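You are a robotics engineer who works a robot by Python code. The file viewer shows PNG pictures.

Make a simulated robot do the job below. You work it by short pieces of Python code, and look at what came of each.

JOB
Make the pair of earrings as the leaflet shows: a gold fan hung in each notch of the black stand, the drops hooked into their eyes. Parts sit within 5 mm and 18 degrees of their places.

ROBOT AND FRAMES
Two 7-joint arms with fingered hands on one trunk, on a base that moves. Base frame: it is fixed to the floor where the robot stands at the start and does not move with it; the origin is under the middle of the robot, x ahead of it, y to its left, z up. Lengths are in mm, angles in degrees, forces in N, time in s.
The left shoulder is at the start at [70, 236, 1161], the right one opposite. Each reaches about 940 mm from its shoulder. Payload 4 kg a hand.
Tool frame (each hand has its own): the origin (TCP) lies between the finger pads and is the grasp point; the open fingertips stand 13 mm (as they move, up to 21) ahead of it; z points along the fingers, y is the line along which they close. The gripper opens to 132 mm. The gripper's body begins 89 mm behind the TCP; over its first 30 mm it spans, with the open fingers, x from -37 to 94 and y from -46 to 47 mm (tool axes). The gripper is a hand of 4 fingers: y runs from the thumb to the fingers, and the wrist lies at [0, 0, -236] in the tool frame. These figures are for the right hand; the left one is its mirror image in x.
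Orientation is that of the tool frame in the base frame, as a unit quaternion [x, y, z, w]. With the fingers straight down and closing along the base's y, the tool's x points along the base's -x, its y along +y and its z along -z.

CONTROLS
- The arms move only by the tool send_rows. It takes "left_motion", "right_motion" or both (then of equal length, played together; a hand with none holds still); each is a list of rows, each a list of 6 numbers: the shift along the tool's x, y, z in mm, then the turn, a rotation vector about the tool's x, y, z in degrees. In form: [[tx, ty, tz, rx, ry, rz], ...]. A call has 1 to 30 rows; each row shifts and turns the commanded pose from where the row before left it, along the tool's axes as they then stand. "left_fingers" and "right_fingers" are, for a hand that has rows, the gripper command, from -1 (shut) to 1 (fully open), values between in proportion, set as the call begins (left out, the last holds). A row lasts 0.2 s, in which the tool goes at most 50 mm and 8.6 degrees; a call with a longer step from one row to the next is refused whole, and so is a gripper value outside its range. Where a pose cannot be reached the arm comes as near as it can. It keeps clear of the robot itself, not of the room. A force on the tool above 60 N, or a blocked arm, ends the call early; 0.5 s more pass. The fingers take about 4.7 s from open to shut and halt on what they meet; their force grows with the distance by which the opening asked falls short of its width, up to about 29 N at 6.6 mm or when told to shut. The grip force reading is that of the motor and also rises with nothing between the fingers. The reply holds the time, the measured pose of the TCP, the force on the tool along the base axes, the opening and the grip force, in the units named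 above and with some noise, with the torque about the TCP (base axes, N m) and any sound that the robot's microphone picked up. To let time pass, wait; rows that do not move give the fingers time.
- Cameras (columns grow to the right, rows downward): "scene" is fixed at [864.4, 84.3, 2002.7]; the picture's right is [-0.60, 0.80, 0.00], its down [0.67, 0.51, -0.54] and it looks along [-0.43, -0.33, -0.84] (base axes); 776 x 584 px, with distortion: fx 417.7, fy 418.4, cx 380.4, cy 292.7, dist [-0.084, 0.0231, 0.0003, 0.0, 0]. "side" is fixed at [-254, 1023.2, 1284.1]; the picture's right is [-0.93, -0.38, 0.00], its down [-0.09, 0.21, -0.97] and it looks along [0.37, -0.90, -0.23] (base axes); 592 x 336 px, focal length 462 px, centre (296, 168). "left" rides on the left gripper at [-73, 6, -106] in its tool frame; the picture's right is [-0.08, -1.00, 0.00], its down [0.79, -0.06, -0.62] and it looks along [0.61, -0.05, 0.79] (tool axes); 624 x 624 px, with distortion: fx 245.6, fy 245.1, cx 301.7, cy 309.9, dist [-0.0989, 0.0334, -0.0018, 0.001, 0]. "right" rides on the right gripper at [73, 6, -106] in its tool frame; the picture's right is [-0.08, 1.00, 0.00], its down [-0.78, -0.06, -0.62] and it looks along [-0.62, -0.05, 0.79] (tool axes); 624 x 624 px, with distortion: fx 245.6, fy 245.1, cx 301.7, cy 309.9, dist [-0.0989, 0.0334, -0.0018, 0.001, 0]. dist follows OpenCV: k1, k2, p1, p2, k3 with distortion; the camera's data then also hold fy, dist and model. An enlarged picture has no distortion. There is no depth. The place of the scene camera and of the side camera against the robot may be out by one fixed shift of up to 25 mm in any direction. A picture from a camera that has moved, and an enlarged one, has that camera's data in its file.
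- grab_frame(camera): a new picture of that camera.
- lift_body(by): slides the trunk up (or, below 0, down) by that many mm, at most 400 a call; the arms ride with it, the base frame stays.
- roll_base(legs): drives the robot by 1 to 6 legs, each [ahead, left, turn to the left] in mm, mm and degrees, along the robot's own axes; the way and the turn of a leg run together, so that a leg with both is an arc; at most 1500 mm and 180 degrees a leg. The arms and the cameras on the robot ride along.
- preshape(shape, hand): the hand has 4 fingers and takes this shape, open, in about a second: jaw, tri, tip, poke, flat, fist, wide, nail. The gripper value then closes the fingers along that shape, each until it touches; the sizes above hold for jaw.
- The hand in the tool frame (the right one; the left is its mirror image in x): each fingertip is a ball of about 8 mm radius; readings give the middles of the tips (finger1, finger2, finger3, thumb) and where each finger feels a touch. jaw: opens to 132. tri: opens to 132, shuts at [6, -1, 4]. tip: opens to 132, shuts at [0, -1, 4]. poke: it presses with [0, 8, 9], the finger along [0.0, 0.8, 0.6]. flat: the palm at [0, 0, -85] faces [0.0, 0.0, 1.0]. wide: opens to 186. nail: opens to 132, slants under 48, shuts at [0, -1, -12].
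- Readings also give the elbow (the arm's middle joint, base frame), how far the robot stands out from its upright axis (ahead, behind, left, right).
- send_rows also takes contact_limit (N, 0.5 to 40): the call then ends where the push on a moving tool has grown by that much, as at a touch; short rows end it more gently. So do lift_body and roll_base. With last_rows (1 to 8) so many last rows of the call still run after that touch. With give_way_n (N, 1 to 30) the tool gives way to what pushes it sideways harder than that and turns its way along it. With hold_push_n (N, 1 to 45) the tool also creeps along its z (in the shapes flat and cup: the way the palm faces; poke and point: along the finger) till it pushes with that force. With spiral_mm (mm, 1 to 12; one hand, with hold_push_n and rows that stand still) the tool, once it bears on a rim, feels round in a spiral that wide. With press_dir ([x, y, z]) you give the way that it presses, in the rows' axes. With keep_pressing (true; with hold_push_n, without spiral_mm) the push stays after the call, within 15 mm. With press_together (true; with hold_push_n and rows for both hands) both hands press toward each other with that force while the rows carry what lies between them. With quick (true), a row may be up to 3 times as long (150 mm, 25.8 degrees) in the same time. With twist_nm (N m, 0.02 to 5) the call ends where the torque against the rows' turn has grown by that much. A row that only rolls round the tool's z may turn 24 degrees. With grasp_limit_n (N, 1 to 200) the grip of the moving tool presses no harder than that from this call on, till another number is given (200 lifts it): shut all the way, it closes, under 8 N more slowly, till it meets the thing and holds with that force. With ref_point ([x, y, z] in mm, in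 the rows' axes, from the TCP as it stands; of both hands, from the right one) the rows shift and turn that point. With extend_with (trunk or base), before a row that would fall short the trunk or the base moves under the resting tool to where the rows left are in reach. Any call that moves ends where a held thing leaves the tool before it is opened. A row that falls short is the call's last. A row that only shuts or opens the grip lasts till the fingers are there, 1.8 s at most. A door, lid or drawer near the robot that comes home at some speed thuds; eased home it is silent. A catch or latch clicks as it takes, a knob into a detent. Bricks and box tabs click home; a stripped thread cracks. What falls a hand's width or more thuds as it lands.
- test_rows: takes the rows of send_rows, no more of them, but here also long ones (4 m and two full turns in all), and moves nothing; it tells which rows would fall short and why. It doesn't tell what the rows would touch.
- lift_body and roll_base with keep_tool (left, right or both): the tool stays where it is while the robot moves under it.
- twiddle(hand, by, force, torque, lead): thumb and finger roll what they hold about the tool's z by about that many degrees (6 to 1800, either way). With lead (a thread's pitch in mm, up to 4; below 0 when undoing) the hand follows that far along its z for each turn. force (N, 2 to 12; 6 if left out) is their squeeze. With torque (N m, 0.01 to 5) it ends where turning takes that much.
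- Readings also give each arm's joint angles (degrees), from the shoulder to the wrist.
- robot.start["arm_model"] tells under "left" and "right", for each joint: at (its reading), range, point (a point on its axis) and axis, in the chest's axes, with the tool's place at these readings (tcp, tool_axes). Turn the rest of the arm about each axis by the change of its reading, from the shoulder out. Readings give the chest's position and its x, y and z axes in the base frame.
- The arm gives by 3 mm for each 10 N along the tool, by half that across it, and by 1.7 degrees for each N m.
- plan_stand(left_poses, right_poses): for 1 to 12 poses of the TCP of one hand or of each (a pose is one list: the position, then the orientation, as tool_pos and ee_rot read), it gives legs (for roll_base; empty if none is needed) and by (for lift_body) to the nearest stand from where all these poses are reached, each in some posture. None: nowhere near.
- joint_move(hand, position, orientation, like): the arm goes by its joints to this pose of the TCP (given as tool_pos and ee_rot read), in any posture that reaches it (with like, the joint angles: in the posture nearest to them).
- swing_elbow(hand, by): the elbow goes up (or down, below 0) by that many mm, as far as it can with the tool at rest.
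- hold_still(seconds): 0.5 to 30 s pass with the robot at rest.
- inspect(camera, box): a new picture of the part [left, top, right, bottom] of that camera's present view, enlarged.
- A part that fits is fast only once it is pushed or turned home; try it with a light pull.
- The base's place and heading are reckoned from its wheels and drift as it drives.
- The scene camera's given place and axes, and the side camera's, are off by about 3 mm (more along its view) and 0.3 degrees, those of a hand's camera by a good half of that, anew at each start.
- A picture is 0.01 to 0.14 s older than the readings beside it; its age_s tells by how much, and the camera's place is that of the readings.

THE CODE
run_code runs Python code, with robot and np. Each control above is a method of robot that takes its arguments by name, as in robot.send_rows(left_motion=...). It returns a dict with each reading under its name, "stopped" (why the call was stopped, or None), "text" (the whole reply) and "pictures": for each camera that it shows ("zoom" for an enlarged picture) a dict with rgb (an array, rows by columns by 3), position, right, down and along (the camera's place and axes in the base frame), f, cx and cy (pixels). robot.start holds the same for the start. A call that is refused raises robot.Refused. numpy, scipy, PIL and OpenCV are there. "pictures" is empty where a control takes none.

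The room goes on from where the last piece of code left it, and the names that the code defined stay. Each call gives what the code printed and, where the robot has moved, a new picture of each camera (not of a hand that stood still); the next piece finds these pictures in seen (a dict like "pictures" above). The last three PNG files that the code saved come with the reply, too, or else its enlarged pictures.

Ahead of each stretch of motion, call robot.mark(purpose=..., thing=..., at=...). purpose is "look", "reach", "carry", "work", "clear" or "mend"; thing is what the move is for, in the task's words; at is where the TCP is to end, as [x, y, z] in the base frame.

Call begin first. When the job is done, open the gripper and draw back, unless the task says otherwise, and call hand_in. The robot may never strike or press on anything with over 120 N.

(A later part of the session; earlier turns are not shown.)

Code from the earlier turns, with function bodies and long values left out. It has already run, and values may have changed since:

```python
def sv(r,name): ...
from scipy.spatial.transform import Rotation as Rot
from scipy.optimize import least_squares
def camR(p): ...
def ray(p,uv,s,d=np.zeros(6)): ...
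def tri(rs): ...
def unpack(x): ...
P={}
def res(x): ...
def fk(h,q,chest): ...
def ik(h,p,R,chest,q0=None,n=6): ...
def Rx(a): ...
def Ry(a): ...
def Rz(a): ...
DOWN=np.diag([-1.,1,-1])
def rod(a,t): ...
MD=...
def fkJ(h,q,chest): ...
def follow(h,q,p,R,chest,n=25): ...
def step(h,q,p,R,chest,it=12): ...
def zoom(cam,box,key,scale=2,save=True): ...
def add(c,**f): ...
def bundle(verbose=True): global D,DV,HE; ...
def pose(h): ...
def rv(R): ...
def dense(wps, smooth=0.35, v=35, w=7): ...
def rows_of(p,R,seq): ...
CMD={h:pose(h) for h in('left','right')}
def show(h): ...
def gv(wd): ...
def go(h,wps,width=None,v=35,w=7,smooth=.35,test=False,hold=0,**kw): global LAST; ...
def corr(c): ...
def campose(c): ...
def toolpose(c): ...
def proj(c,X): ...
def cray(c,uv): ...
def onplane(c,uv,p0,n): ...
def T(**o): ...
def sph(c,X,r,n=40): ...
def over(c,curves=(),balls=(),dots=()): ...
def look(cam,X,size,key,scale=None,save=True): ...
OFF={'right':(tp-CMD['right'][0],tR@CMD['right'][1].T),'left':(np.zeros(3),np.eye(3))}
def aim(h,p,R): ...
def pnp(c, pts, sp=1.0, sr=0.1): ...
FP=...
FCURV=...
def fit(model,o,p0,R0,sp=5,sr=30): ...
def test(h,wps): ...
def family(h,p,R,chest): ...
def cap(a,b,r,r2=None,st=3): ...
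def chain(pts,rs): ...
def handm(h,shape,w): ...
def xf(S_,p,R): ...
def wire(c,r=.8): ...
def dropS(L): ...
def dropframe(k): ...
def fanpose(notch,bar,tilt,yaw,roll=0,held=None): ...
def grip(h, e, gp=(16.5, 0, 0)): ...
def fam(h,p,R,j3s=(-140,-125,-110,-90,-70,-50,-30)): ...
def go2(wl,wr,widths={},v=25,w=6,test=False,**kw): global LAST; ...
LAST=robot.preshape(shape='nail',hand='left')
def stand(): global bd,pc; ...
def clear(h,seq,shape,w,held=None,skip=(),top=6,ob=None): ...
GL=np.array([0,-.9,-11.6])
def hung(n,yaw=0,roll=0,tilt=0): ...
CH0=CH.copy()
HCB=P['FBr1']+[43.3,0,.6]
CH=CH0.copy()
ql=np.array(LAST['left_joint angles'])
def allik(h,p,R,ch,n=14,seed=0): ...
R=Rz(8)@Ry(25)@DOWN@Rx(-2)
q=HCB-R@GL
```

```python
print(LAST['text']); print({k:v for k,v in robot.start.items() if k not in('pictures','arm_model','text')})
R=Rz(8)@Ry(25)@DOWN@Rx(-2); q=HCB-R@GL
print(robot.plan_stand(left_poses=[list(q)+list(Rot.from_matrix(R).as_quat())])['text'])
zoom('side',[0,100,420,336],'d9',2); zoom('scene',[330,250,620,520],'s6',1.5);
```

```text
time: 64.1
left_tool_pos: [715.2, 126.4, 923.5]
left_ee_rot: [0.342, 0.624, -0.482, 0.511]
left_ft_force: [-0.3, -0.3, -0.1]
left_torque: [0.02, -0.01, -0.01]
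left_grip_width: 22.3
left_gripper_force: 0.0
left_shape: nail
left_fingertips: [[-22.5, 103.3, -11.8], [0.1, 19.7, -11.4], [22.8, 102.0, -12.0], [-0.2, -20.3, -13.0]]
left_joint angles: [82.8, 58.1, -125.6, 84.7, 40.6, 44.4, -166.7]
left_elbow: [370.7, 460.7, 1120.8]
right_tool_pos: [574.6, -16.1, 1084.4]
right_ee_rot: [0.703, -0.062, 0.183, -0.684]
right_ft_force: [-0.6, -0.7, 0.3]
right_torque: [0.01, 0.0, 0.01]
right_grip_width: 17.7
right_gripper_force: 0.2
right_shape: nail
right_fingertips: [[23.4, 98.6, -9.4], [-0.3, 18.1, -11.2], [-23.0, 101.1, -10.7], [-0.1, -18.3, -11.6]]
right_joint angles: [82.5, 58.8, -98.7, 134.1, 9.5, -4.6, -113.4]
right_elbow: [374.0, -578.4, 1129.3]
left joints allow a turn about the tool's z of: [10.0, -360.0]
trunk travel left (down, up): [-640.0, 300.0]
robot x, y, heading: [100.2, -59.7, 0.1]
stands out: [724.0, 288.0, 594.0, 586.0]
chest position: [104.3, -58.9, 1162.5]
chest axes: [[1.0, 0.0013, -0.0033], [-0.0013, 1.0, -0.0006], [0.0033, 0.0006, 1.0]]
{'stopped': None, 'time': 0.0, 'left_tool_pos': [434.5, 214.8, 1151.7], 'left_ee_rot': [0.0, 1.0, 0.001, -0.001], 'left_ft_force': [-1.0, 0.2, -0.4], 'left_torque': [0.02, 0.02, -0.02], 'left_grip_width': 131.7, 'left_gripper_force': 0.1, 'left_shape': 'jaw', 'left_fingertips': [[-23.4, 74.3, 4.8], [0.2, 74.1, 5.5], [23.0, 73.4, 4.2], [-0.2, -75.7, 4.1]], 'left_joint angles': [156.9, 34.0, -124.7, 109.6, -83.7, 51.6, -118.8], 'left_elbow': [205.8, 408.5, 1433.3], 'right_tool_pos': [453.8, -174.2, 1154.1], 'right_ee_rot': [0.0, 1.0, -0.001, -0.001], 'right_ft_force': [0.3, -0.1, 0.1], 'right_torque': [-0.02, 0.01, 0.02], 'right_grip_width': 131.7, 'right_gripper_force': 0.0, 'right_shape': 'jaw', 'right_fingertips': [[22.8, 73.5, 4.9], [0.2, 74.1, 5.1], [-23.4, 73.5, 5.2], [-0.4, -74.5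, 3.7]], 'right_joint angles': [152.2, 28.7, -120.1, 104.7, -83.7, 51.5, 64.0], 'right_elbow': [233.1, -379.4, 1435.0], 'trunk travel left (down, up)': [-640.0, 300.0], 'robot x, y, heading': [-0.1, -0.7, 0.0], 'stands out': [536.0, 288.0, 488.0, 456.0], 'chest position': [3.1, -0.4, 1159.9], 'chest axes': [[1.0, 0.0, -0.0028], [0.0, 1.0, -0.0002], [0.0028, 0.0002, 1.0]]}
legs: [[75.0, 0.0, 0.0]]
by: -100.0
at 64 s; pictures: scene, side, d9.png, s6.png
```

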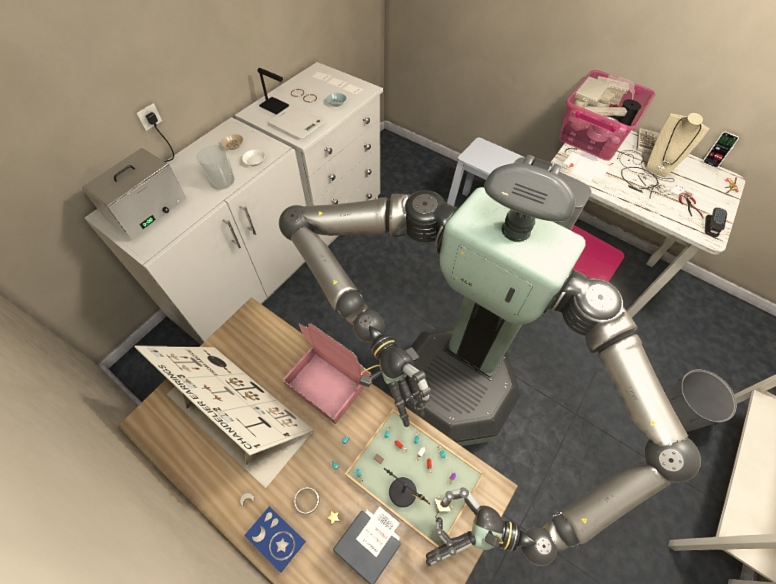

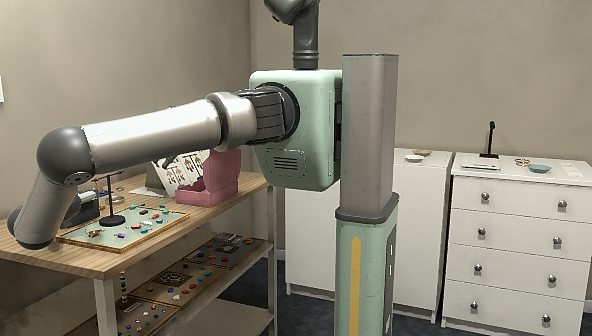

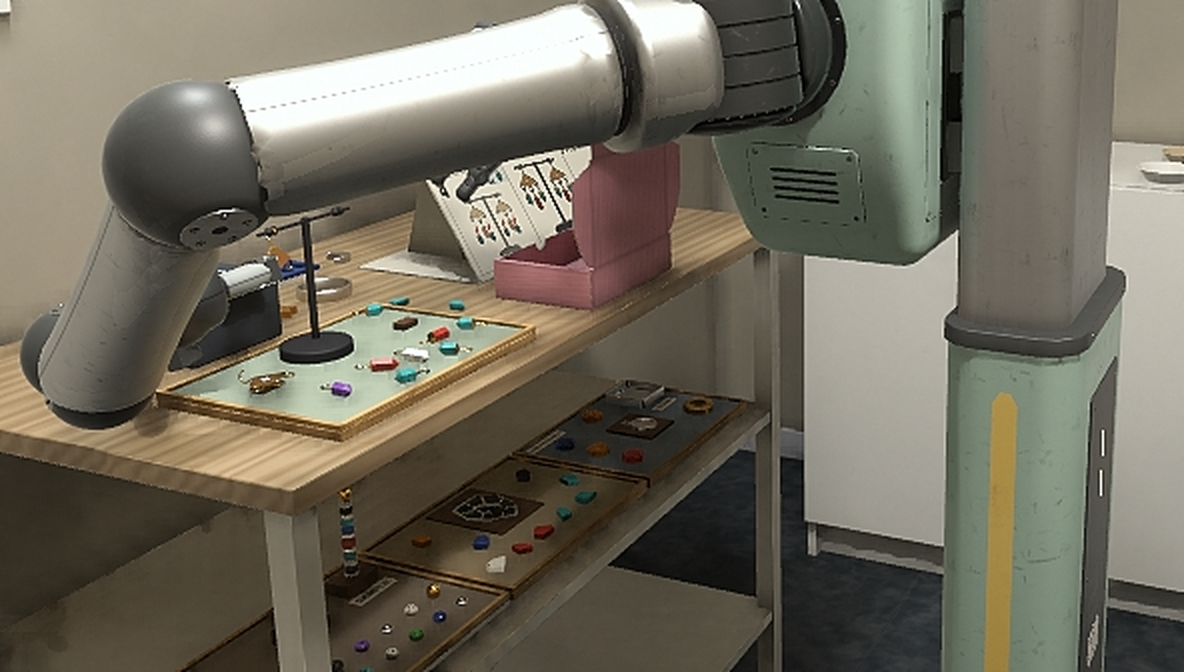

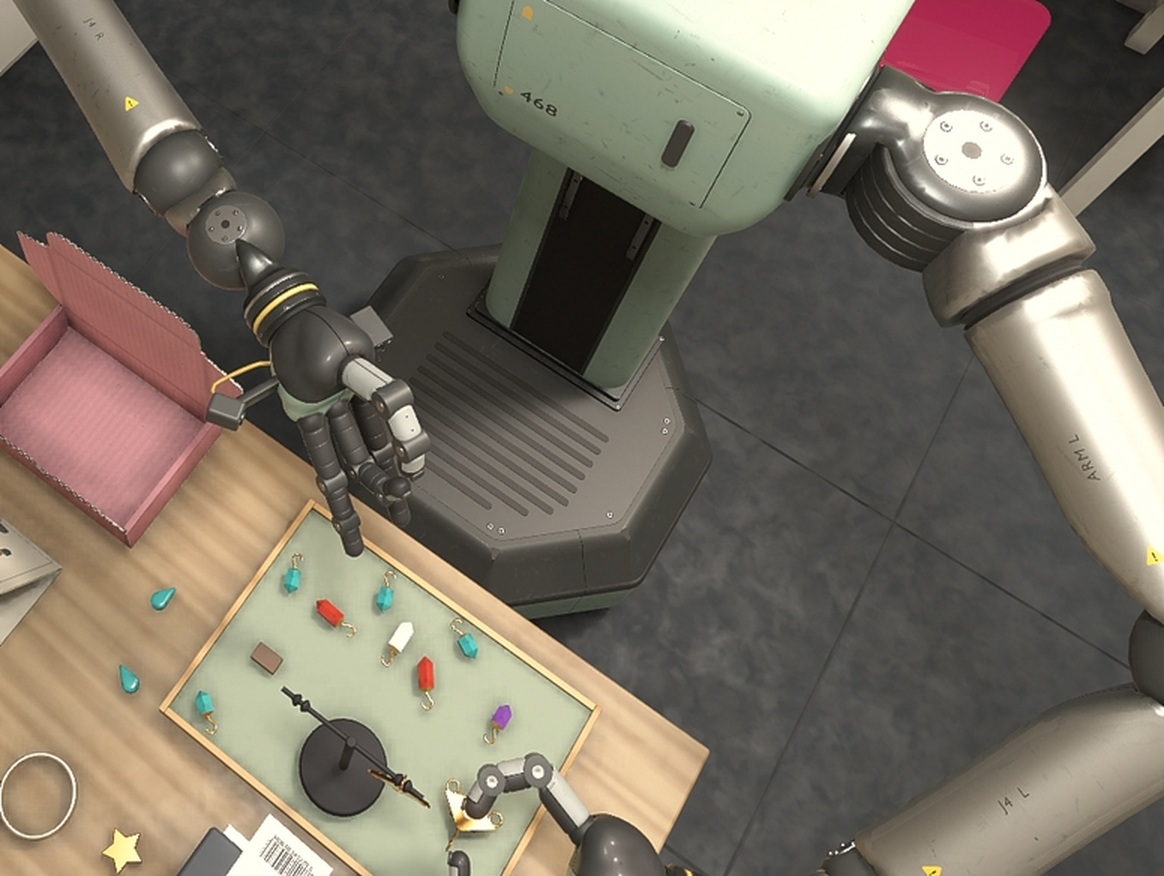

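```python
for ln,yw,rx in((25,8,-2),(22,12,-2),(20,15,-1),(24,12,-2.5),(30,8,-4),(35,5,-5),(40,4,-5)):
    R=Rz(yw)@Ry(ln)@DOWN@Rx(rx); q=HCB+[0,0,.6]-R@GL
    print(ln,yw,rx,end=' '); clear('left',[(q,R)],'nail',16,skip=('fanB',),top=5)
R=Rz(10)@Ry(26)@DOWN@Rx(-3); q=HCB-R@GL
for dx in (60,80,100): print(dx); allik('left',q,R,CH0+[dx,0,0])
print(onplane('s6',(707,750),[0,0,803],[0,0,1]),onplane('s6',(300,455),[0,0,803],[0,0,1]),T(s6=(707,750),d9=(293,489)))
for z in (150,250): print(onplane('s6',(510,606),[0,0,z],[0,0,1]))
```

```text
25 8 -2 1 [('splay-floor', 0.1, 0), ('thumb-floor', 1.0, 0), ('fing-floor', 1.8, 0), ('palm-hungB', 7.3, 0), ('thumb-base', 13.6, 0)]
22 12 -2 1 [('thumb-floor', 1.0, 0), ('splay-floor', 1.1, 0), ('fing-floor', 1.8, 0), ('palm-hungB', 4.5, 0), ('thumb-base', 14.8, 0)]
20 15 -1 1 [('splay-floor', 0.2, 0), ('thumb-floor', 1.2, 0), ('fing-floor', 1.5, 0), ('palm-hungB', 3.3, 0), ('thumb-base', 16.3, 0)]
24 12 -2.5 1 [('thumb-floor', 0.8, 0), ('splay-floor', 1.2, 0), ('fing-floor', 1.9, 0), ('palm-hungB', 7.6, 0), ('thumb-base', 14.6, 0)]
30 8 -4 1 [('thumb-floor', 0.5, 0), ('splay-floor', 1.3, 0), ('fing-floor', 2.3, 0), ('thumb-base', 12.3, 0), ('palm-hungB', 14.8, 0)]
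35 5 -5 1 [('thumb-floor', 0.2, 0), ('splay-floor', 1.0, 0), ('fing-floor', 2.6, 0), ('thumb-base', 10.4, 0), ('palm-box', 16.4, 0)]
40 4 -5 1 [('splay-floor', -0.7, 0), ('thumb-floor', 0.3, 0), ('fing-floor', 2.5, 0), ('palm-box', 9.5, 0), ('thumb-base', 9.8, 0)]
60
   [ 103.   11. -139.   62.  -74.   53. -128.] [ 573.  220. 1217.]
80
   [ 105.   14. -138.   71.  -70.   50. -122.] [ 587.  241. 1230.]
100
   [ 105.   19. -133.   77.  -72.   44. -120.] [ 602.  265. 1229.]
[520.5  272.17 803.  ] [ 520.2  -149.04  803.  ] (array([520.05, 272.42, 801.44]), array([0.01, 0.01]))
[332.11  81.64 150.  ]
[360.81  81.44 250.  ]
at 64 s; pictures: none, as the robot has not moved
```

```python
for h,w in(('left',22),('right',18)):
    clear(h,[(CMD[h][0]+OFF[h][0]+[d,0,0],CMD[h][1]) for d in range(0,91,10)],'nail',w)
RB=Rz(8)@Ry(26)@DOWN@Rx(-3); qB=HCB+[0,0,.5]-RB@GL
st=(CMD['left'][0]+[80,0,0],CMD['left'][1])
for mid in ([30,30,70],[30,15,70]):
    sq=dense([st,(qB+mid,Rx(-25)@RB),(qB+[5,2,22],RB)],v=25,w=6); clear('left',sq,'nail',20)
sq=dense([st,(qB+[5,2,22],RB)],v=25,w=6); clear('left',sq,'nail',20)
```

```text
10 [('thumb-hungB', 19.4, 3), ('thumb-bar', 25.3, 4), ('fing-hungB', 32.3, 0), ('fing-bar', 47.1, 0), ('splay-box', 52.6, 5), ('fing-box', 57.9, 9)]
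10 [('palm-pink', 17.7, 6), ('splay-bar', 30.7, 9), ('splay-post', 71.7, 9), ('fing-bar', 91.9, 9), ('cam-pink', 103.8, 0), ('splay-hungB', 109.8, 9)]
24 [('thumb-fanB', 14.1, 23), ('palm-bar', 15.4, 23), ('fing-fanB', 18.1, 23), ('palm-hungB', 18.4, 23), ('thumb-hungB', 18.5, 22), ('block-bar', 22.5, 23)]
24 [('thumb-fanB', 14.1, 23), ('palm-bar', 15.4, 23), ('fing-fanB', 18.1, 23), ('thumb-hungB', 18.2, 22), ('palm-hungB', 18.4, 23), ('block-bar', 22.5, 23)]
22 [('thumb-hungB', 0.3, 14), ('thumb-bar', 4.1, 11), ('palm-bar', 11.4, 19), ('thumb-fanB', 14.1, 21), ('fing-fanB', 18.1, 21), ('palm-hungB', 18.4, 21)]
at 64 s; pictures: none, as the robot has not moved
```

```python
robot.mark(purpose='reach',thing='second gold fan',at=[float(v) for v in qB.round()])
b0=np.array(LAST['robot x, y, heading'])
LAST=robot.roll_base(legs=[[80,0,0]]); b1=np.array(LAST['robot x, y, heading']); print(b0,b1,LAST['stopped'])
dB=np.r_[(b1-b0)[:2],0]; Rb=Rz(b1[2]-b0[2])
for h in CMD: CMD[h]=(Rb@(CMD[h][0]-np.r_[b0[:2],0])+np.r_[b1[:2],0],Rb@CMD[h][1]); show(h)
CH=np.array(LAST['chest position'])
wp=[aim('left',qB+[30,25,70],Rx(-25)@RB),aim('left',qB+[5,2,22],RB)]
go('left',wp,v=25,w=6,test=True);
```

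```text
[100.2 -59.7   0.1] [179.5 -60.6  -0. ] None
t 65.8 stop None pos [794.6 126.3 924.4] err [0.33 0.08 1.04] [-0.16  0.01  0.35] F [-0.3, 0.2, 0.0] w 22.3 gf 0.0 
 tips [[-22.5, 103.3, -11.8], [0.1, 19.7, -11.4], [22.8, 102.0, -12.0], [-0.2, -20.3, -13.0]] q [82.9, 58.1, -125.6, 84.8, 40.6, 44.4, -166.7] elbow [450.0, 457.9, 1117.9] chest [184.0, -60.3, 1161.7]
t 65.8 stop None pos [ 654.3  -16.8 1083.4] err [ 1.77  1.38 -1.31] [ 0.2  -0.01  0.08] F [0.3, 0.0, 0.4] w 17.7 gf 0.0 
 tips [[23.4, 98.6, -9.4], [-0.3, 18.1, -11.2], [-23.0, 101.1, -10.7], [-0.1, -18.3, -11.6]] q [82.5, 58.8, -98.7, 134.1, 9.5, -4.6, -113.4] elbow [455.1, -574.3, 1129.5] chest [184.0, -60.3, 1161.7]
24 every row is in reach
left fingertips at the last pose, as now bent (base frame): [[724.0, 245.0, 840.0], [713.0, 159.0, 845.0], [683.0, 239.0, 860.0], [719.0, 119.0, 845.0]]
at 66 s; pictures: scene, right, left, side
```

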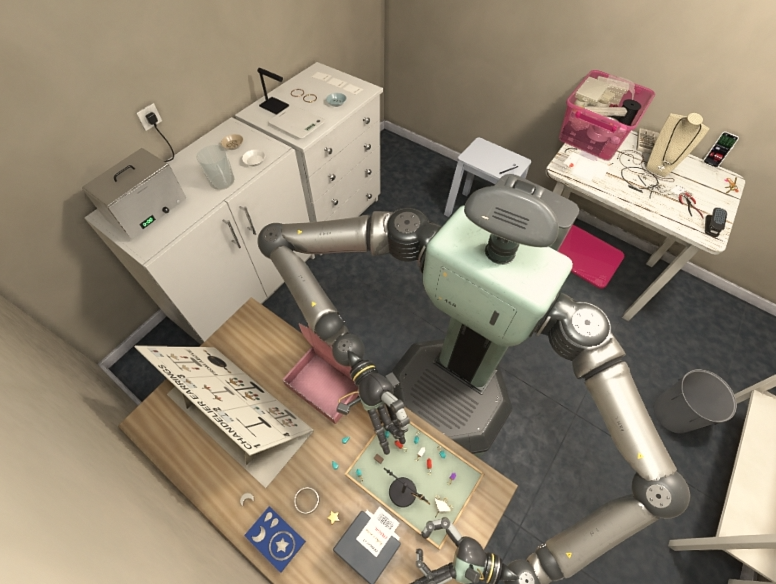

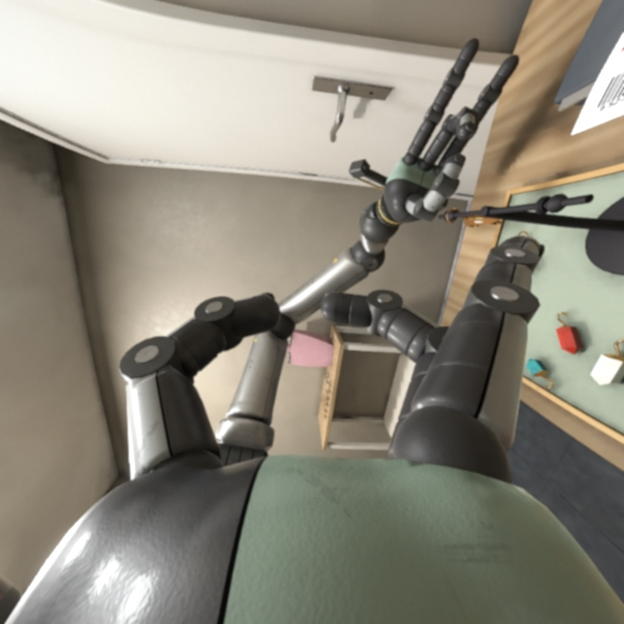

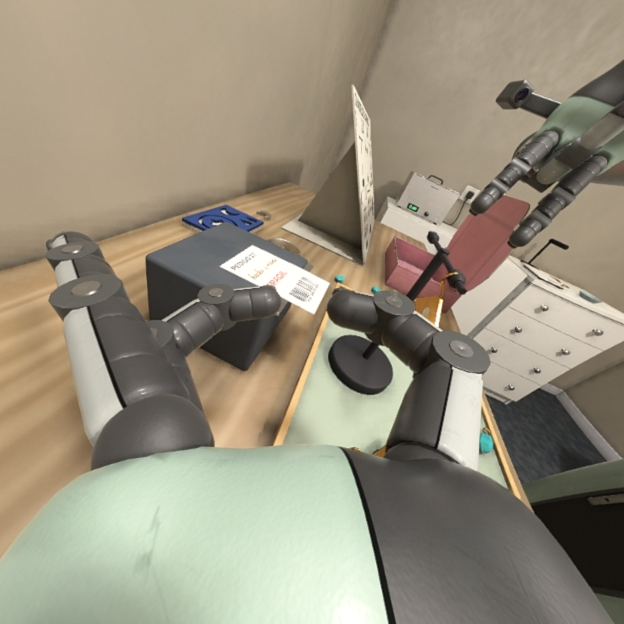

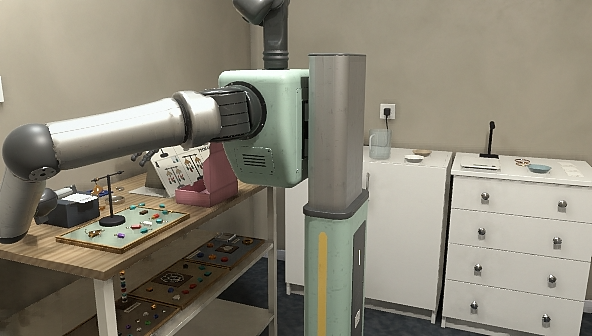

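```python
go('left',wp,width=16,v=25,w=6)
look('left',HCB+[-12,0,8],90,'l4',2); look('side',HCB+[-10,0,10],60,'d9',2.5)
print(FCURV and len(FCURV))
```

```text
t 71.6 stop None pos [709.3 139.9 835.1] err [-0.6   0.43  1.63] [-0.01 -0.07  0.4 ] F [-0.2, 1.1, 0.6] w 15.4 gf 0.1 
 tips [[-22.5, 103.3, -11.8], [0.7, 16.2, -11.1], [22.6, 99.7, -10.2], [0.6, -18.7, -11.7]] q [108.8, 13.4, -139.5, 71.9, -70.3, 52.2, -124.2] elbow [582.6, 236.3, 1248.4] chest [184.9, -60.0, 1161.1]
 > left joints allow a turn about the tool's z of: [50.0, -300.0]
5
at 72 s; pictures: scene, left, side, l4.png, d9.png
```

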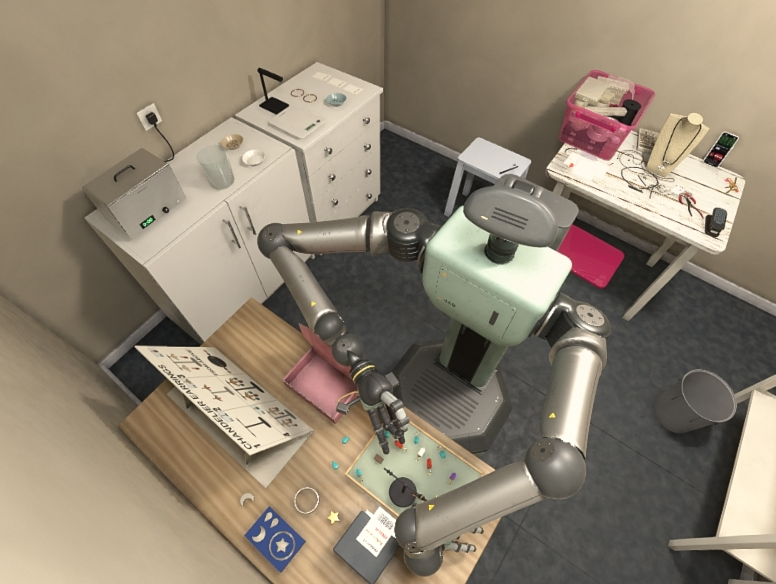

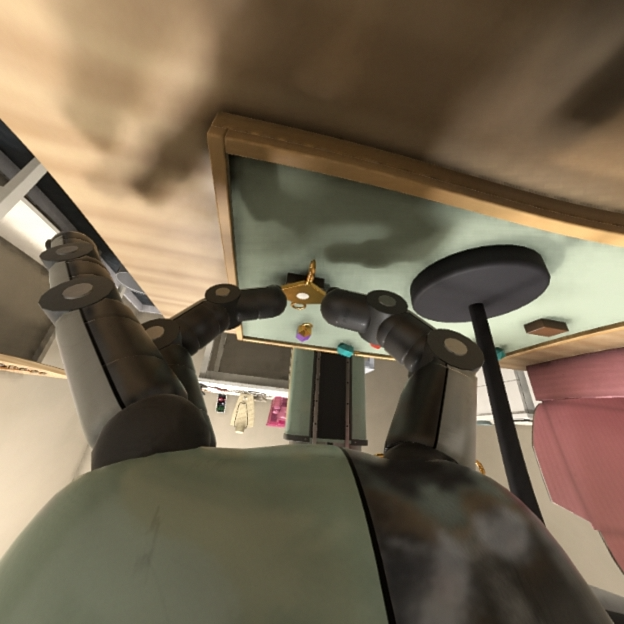

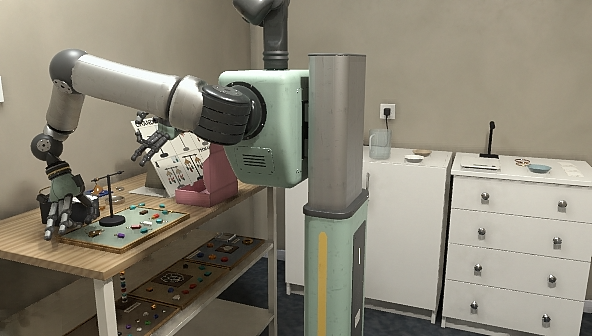

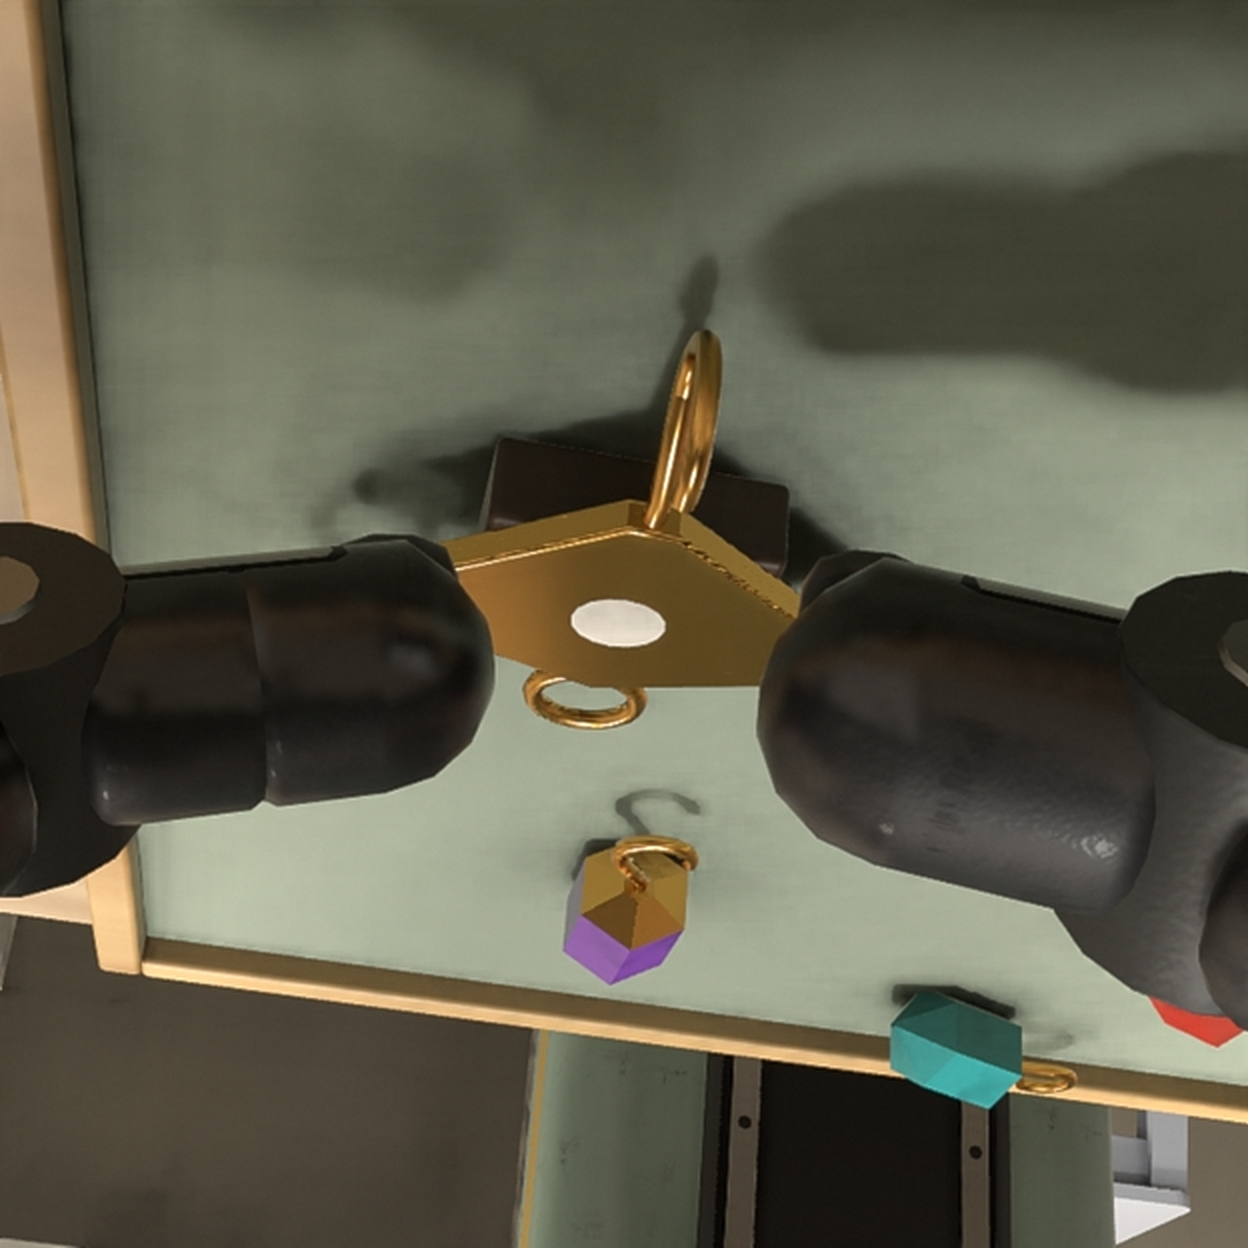

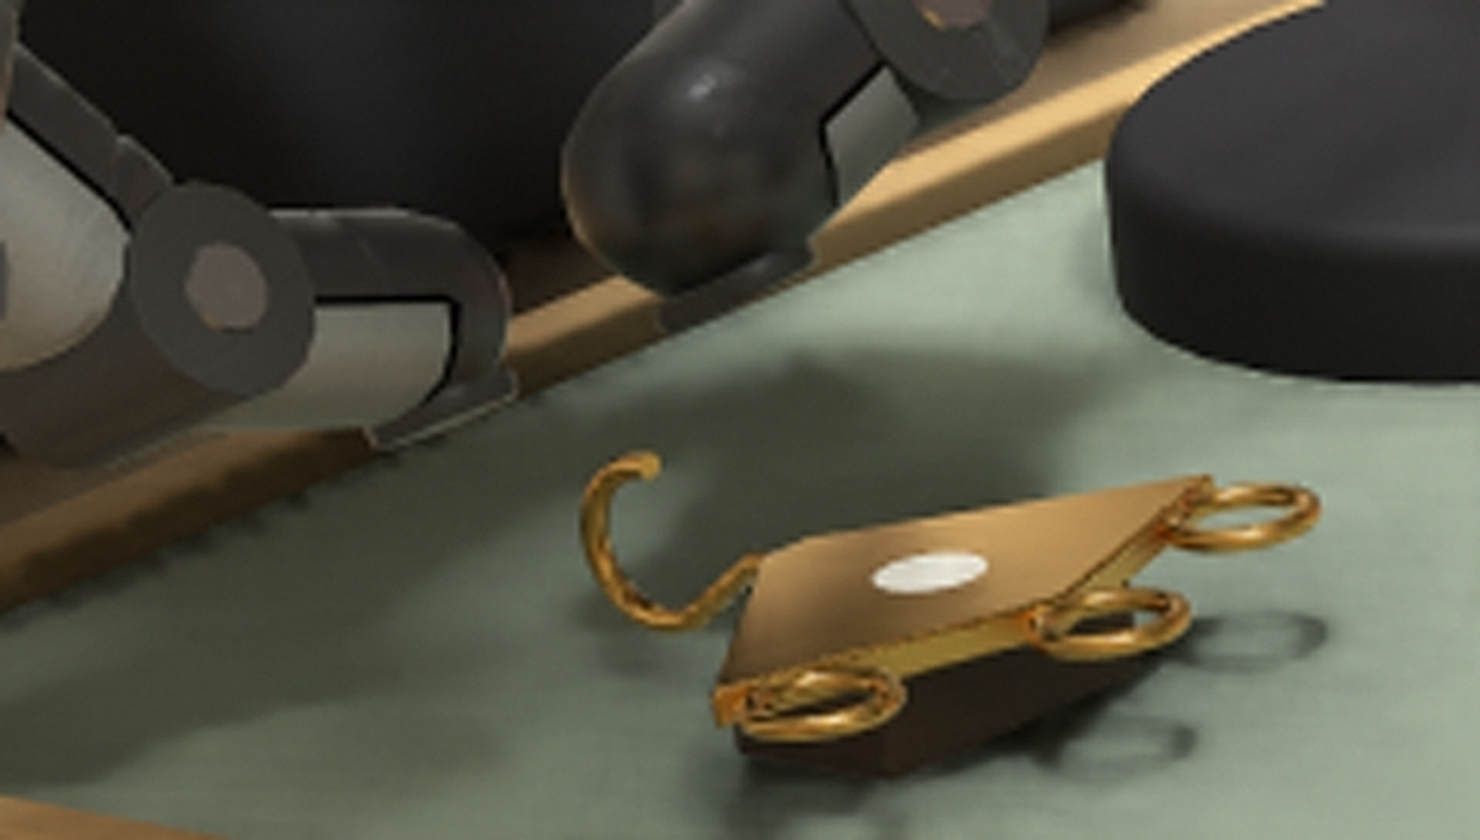

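```python
pf,Rf=fit(FP,{'d9':dict(dot=(930,572),r0=(1242,517),r1=(1110,622),r2=(822,703),end=(648,465))},P['FBr1'],np.eye(3),sp=.4,sr=1); print(pf,rv(Rf))
for k in('dot','end','t0','t2'): P['FB'+k]=pf+Rf@FP[k]
P['FBr1']=pf
a,b=pnp('l4',dict(FBdot=(618,623),FBr1=(586,696),FBend=(688,503),FBt2=(632,528),Ptip=(622,958)),sp=1.5)
over('l4',[np.array(c)@Rf.T+pf for c in FCURV],balls=[(a+b@[0,15.7,-10.7],8),(a+b@[0,-17.3,-12.3],9.4)],dots=[P['T3tip'],P['T3end'],P['Pend'],P['Ptip']])
over('d9',[np.array(c)@Rf.T+pf for c in FCURV],balls=[(a+b@[0,15.7,-10.7],8),(a+b@[0,-17.3,-12.3],9.4)])
```

```text
fit res mm [-0.1 -0.2  0.1  0.   0.   0.  -0.   0.  -0.   0.1]
[666.3  136.58 823.05] [0.   0.01 0.39]
pnp [-2.09  0.77  0.31  0.03 -0.01 -0.41] res mm 0.9989873118787687
tool [707.47 140.52 835.49] off [-2.43  1.05  2.03] [-0.05 -0.14 -0.13]
at 72 s; pictures: l4.png, d9.png
```

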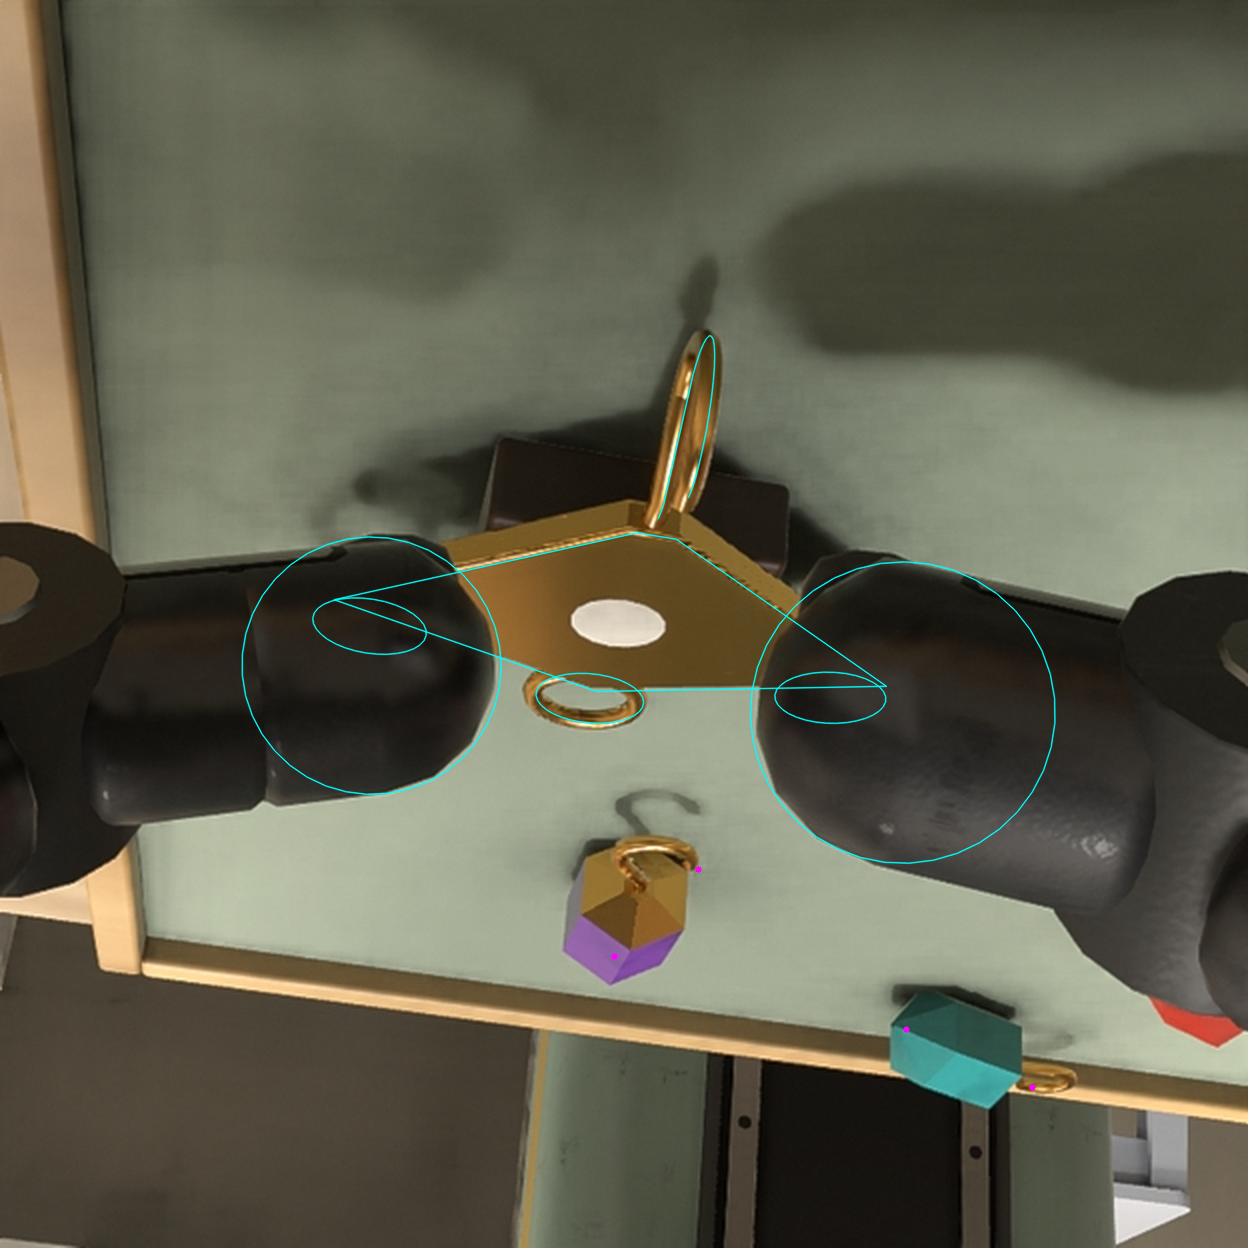

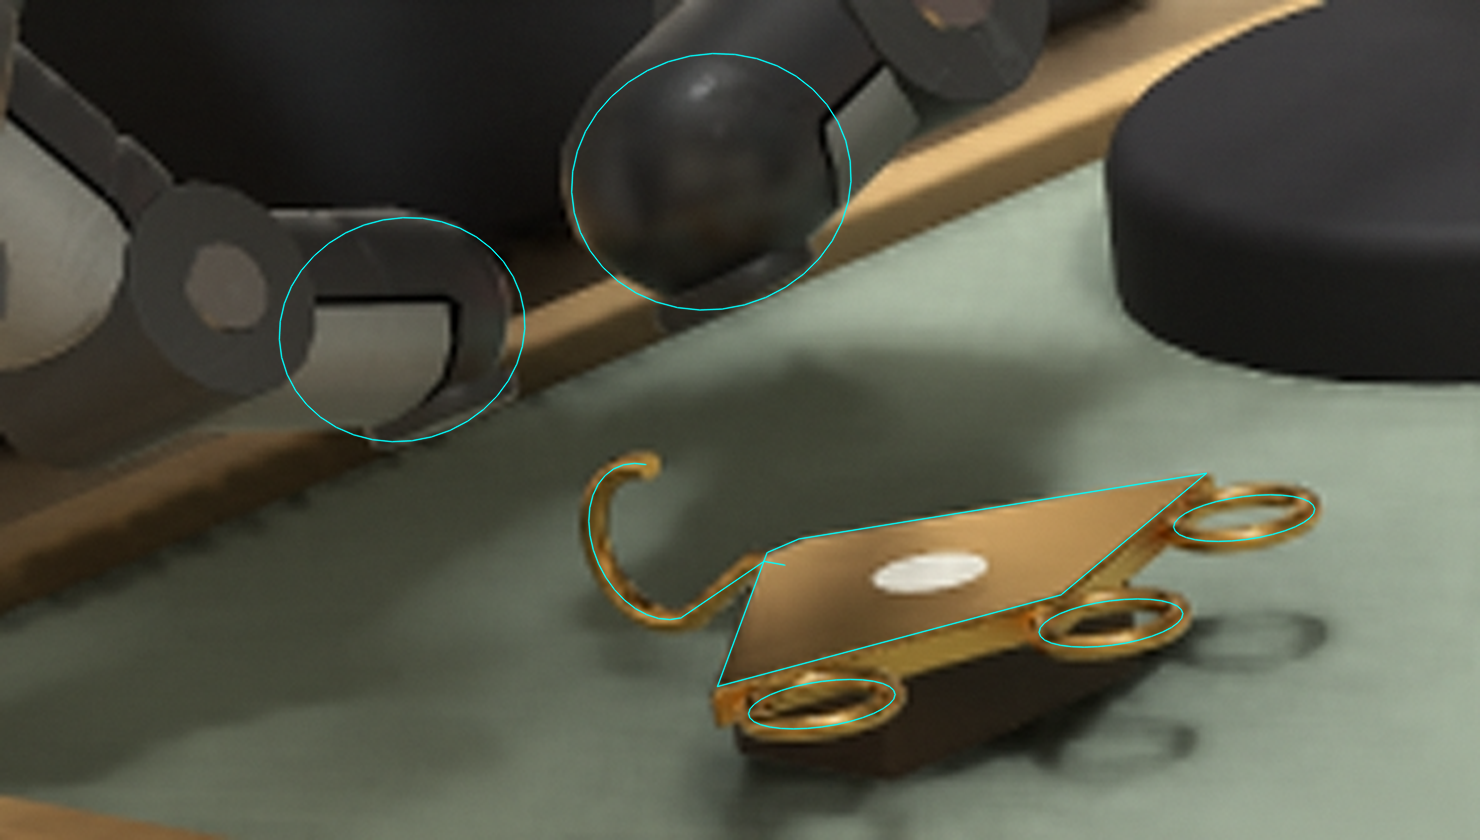

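```python
OFF['left']=(OFF['left'][0]+[.8,.2,.3],OFF['left'][1])
HCB=pf+Rf@[43.4,0,.9]; qB=HCB-RB@GL
go('left',[aim('left',qB+[0,0,12],RB),aim('left',qB,RB)],v=6)
look('left',HCB+[-5,0,0],60,'l4',2); look('side',HCB+[-10,0,5],60,'d9',2.5);
```

```text
t 72.9 stop None pos [705.4 136.2 812.2] err [-0.71 -0.21  0.95] [ 0.06 -0.16  0.19] F [0.2, 0.6, 0.3] w 15.9 gf 0.1 
 tips [[-22.5, 103.3, -11.8], [0.7, 16.2, -11.1], [22.6, 99.7, -10.2], [0.6, -18.7, -11.7]] q [106.3, 13.5, -138.9, 71.7, -68.7, 50.2, -122.7] elbow [586.8, 237.4, 1235.9] chest [185.0, -60.0, 1161.2]
 > left_touch: [-, -, -, [-6.3, -11.7, -3.2]]
 > left joints allow a turn about the tool's z of: [50.0, -300.0]
at 73 s; pictures: scene, left, side, l4.png, d9.png
```

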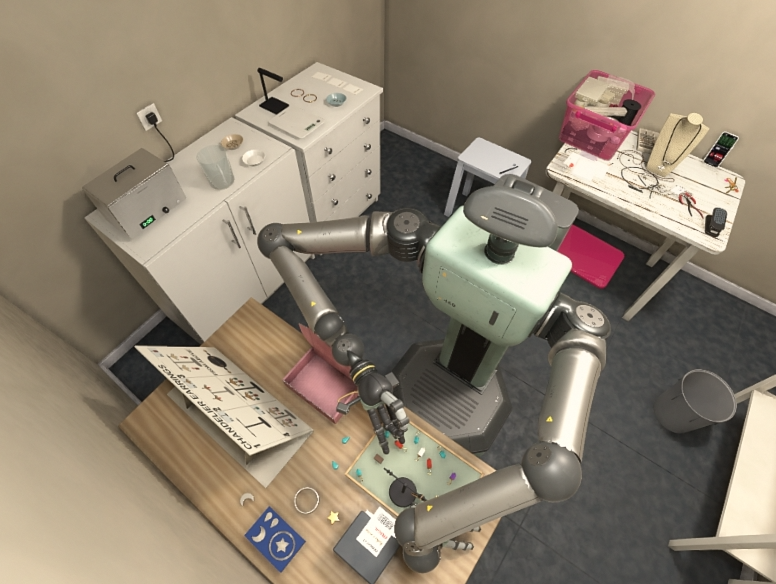

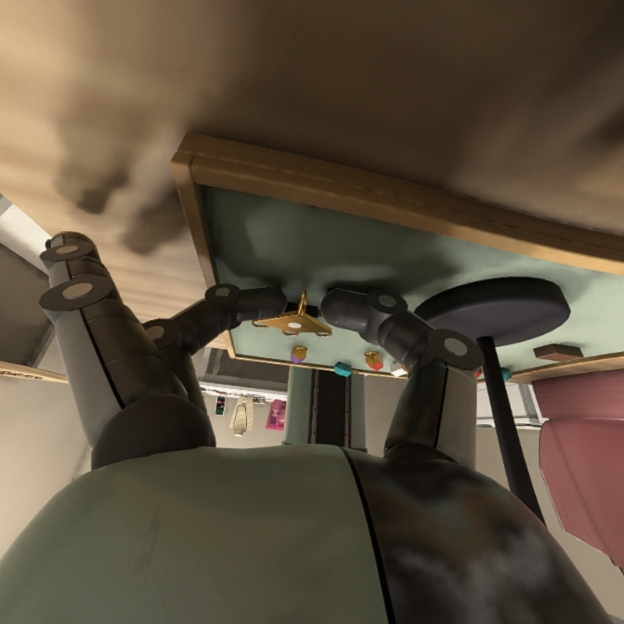

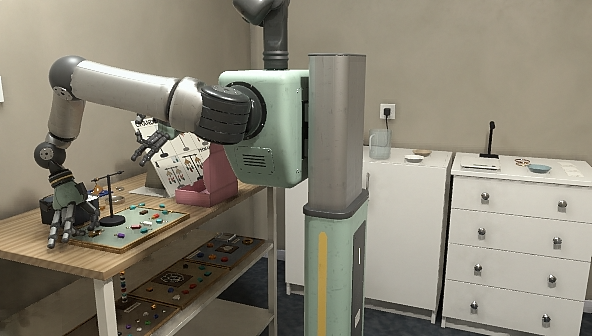

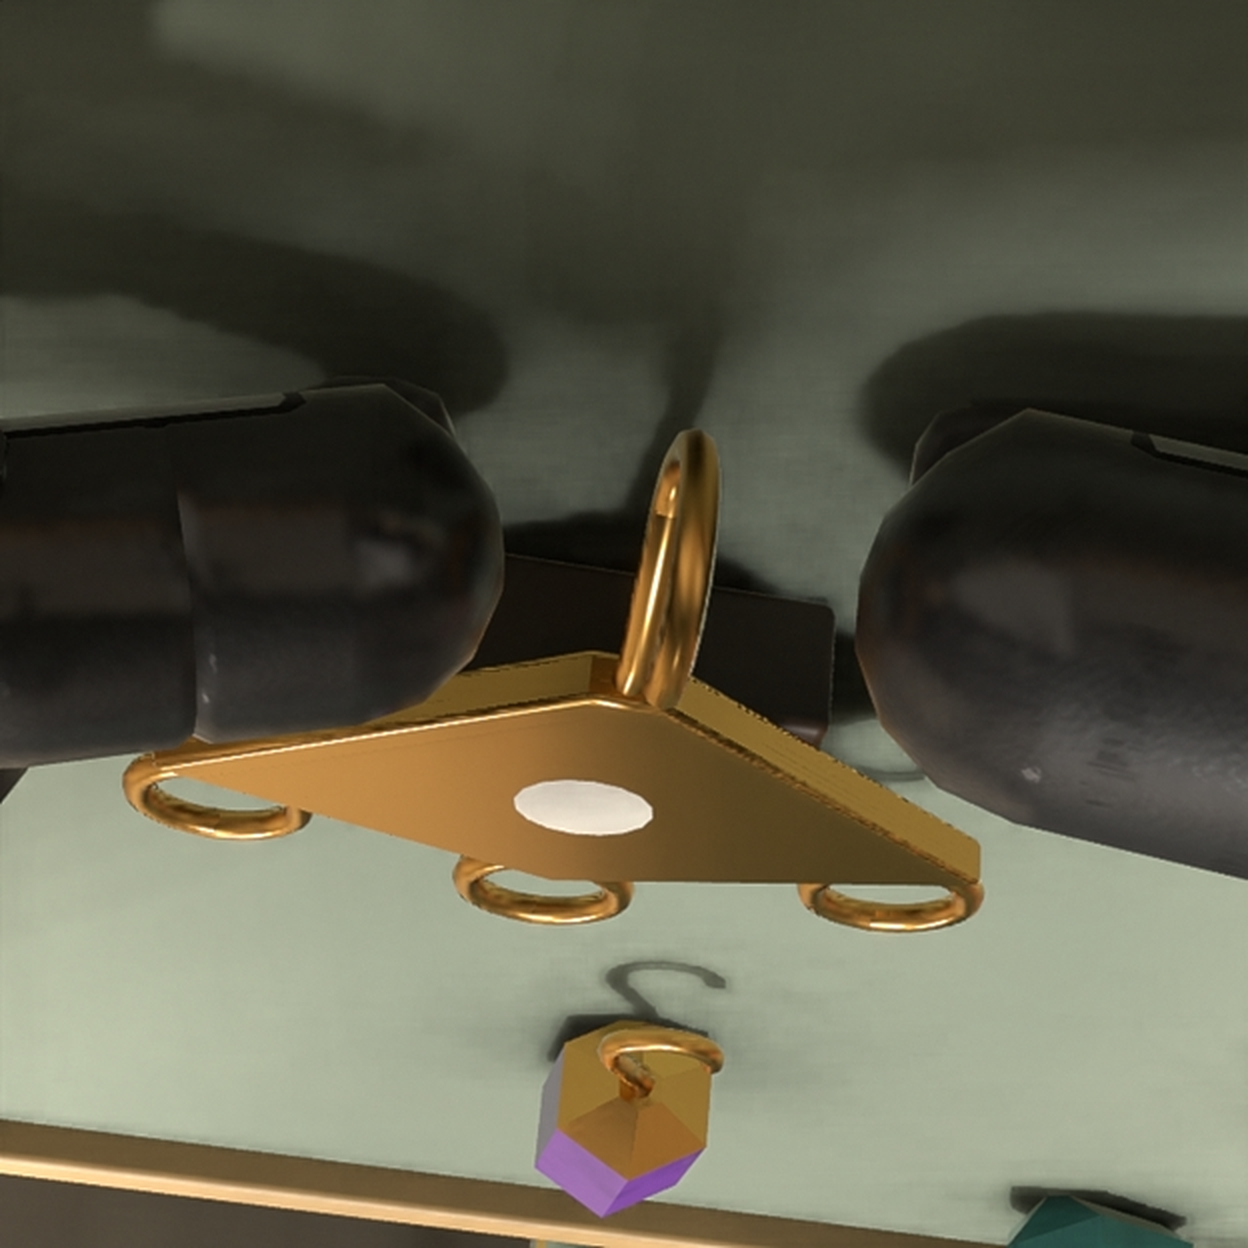

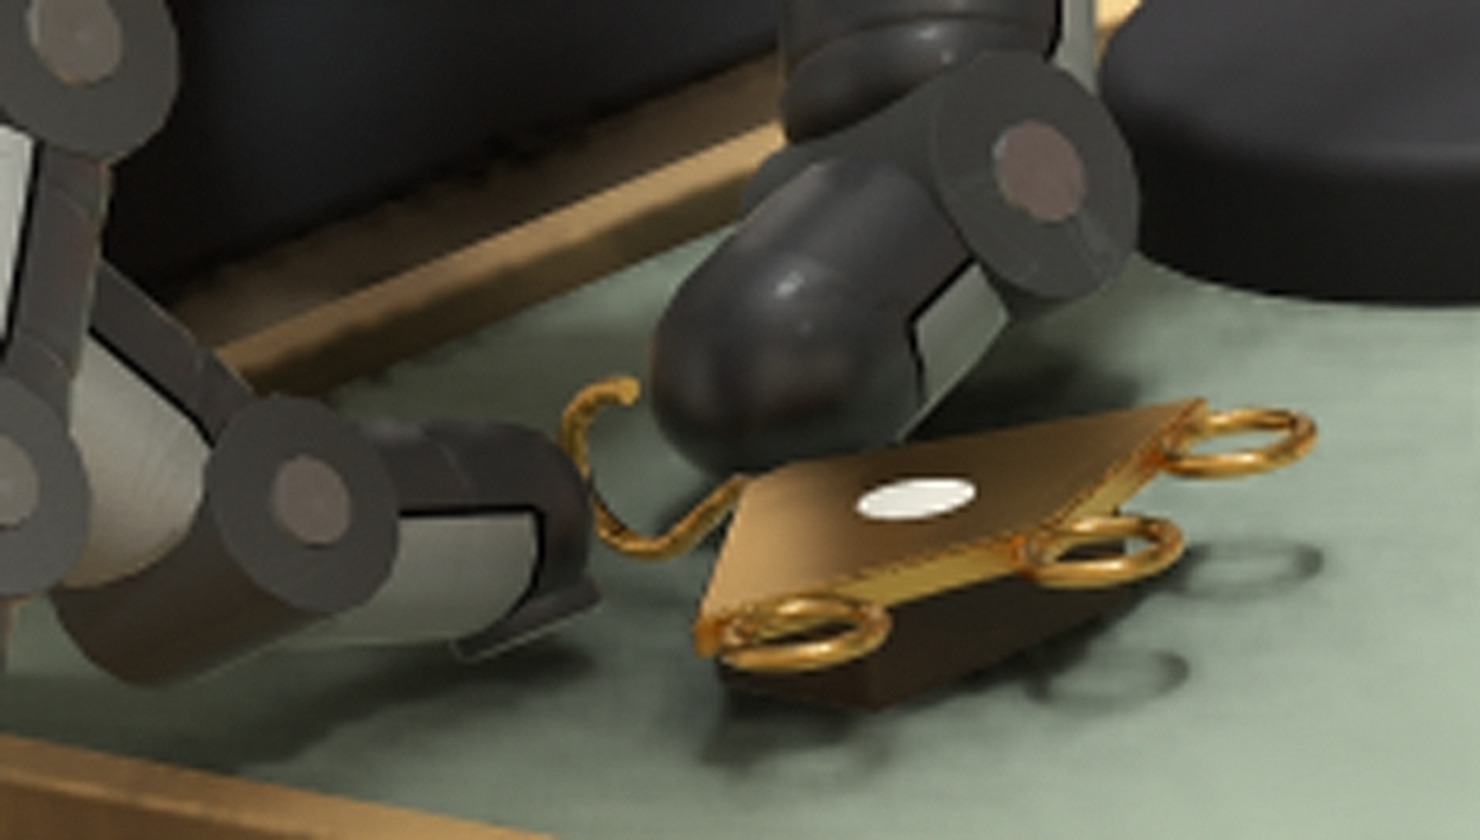

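```python
go('left',[],width=0,hold=6,grasp_limit_n=3)
look('left',HCB+[-5,0,0],60,'l4',2); look('side',HCB+[-10,0,5],60,'d9',2.5);
```

```text
t 74.9 stop None pos [705.5 136.3 812.3] err [-0.61 -0.11  1.05] [-0.03 -0.16  0.33] F [-0.1, -0.4, -0.1] w 0.0 gf 3.1 
 tips [[-22.7, 91.7, -4.1], [-0.3, 3.7, -11.0], [22.8, 95.2, -5.2], [0.4, -9.0, -12.7]] q [106.3, 13.5, -138.9, 71.7, -68.7, 50.2, -122.7] elbow [586.8, 237.4, 1235.9] chest [185.0, -60.0, 1161.1]
 > left_mean force: [-0.06, -0.24, 0.04]
 > left_touch: [-, [-1.0, -1.0, -10.7], -, [-0.6, -1.8, -12.5]]
 > right_mean force: [0.05, 0.0, 0.09]
 > left joints allow a turn about the tool's z of: [50.0, -300.0]
at 75 s; pictures: scene, left, side, l4.png, d9.png
```

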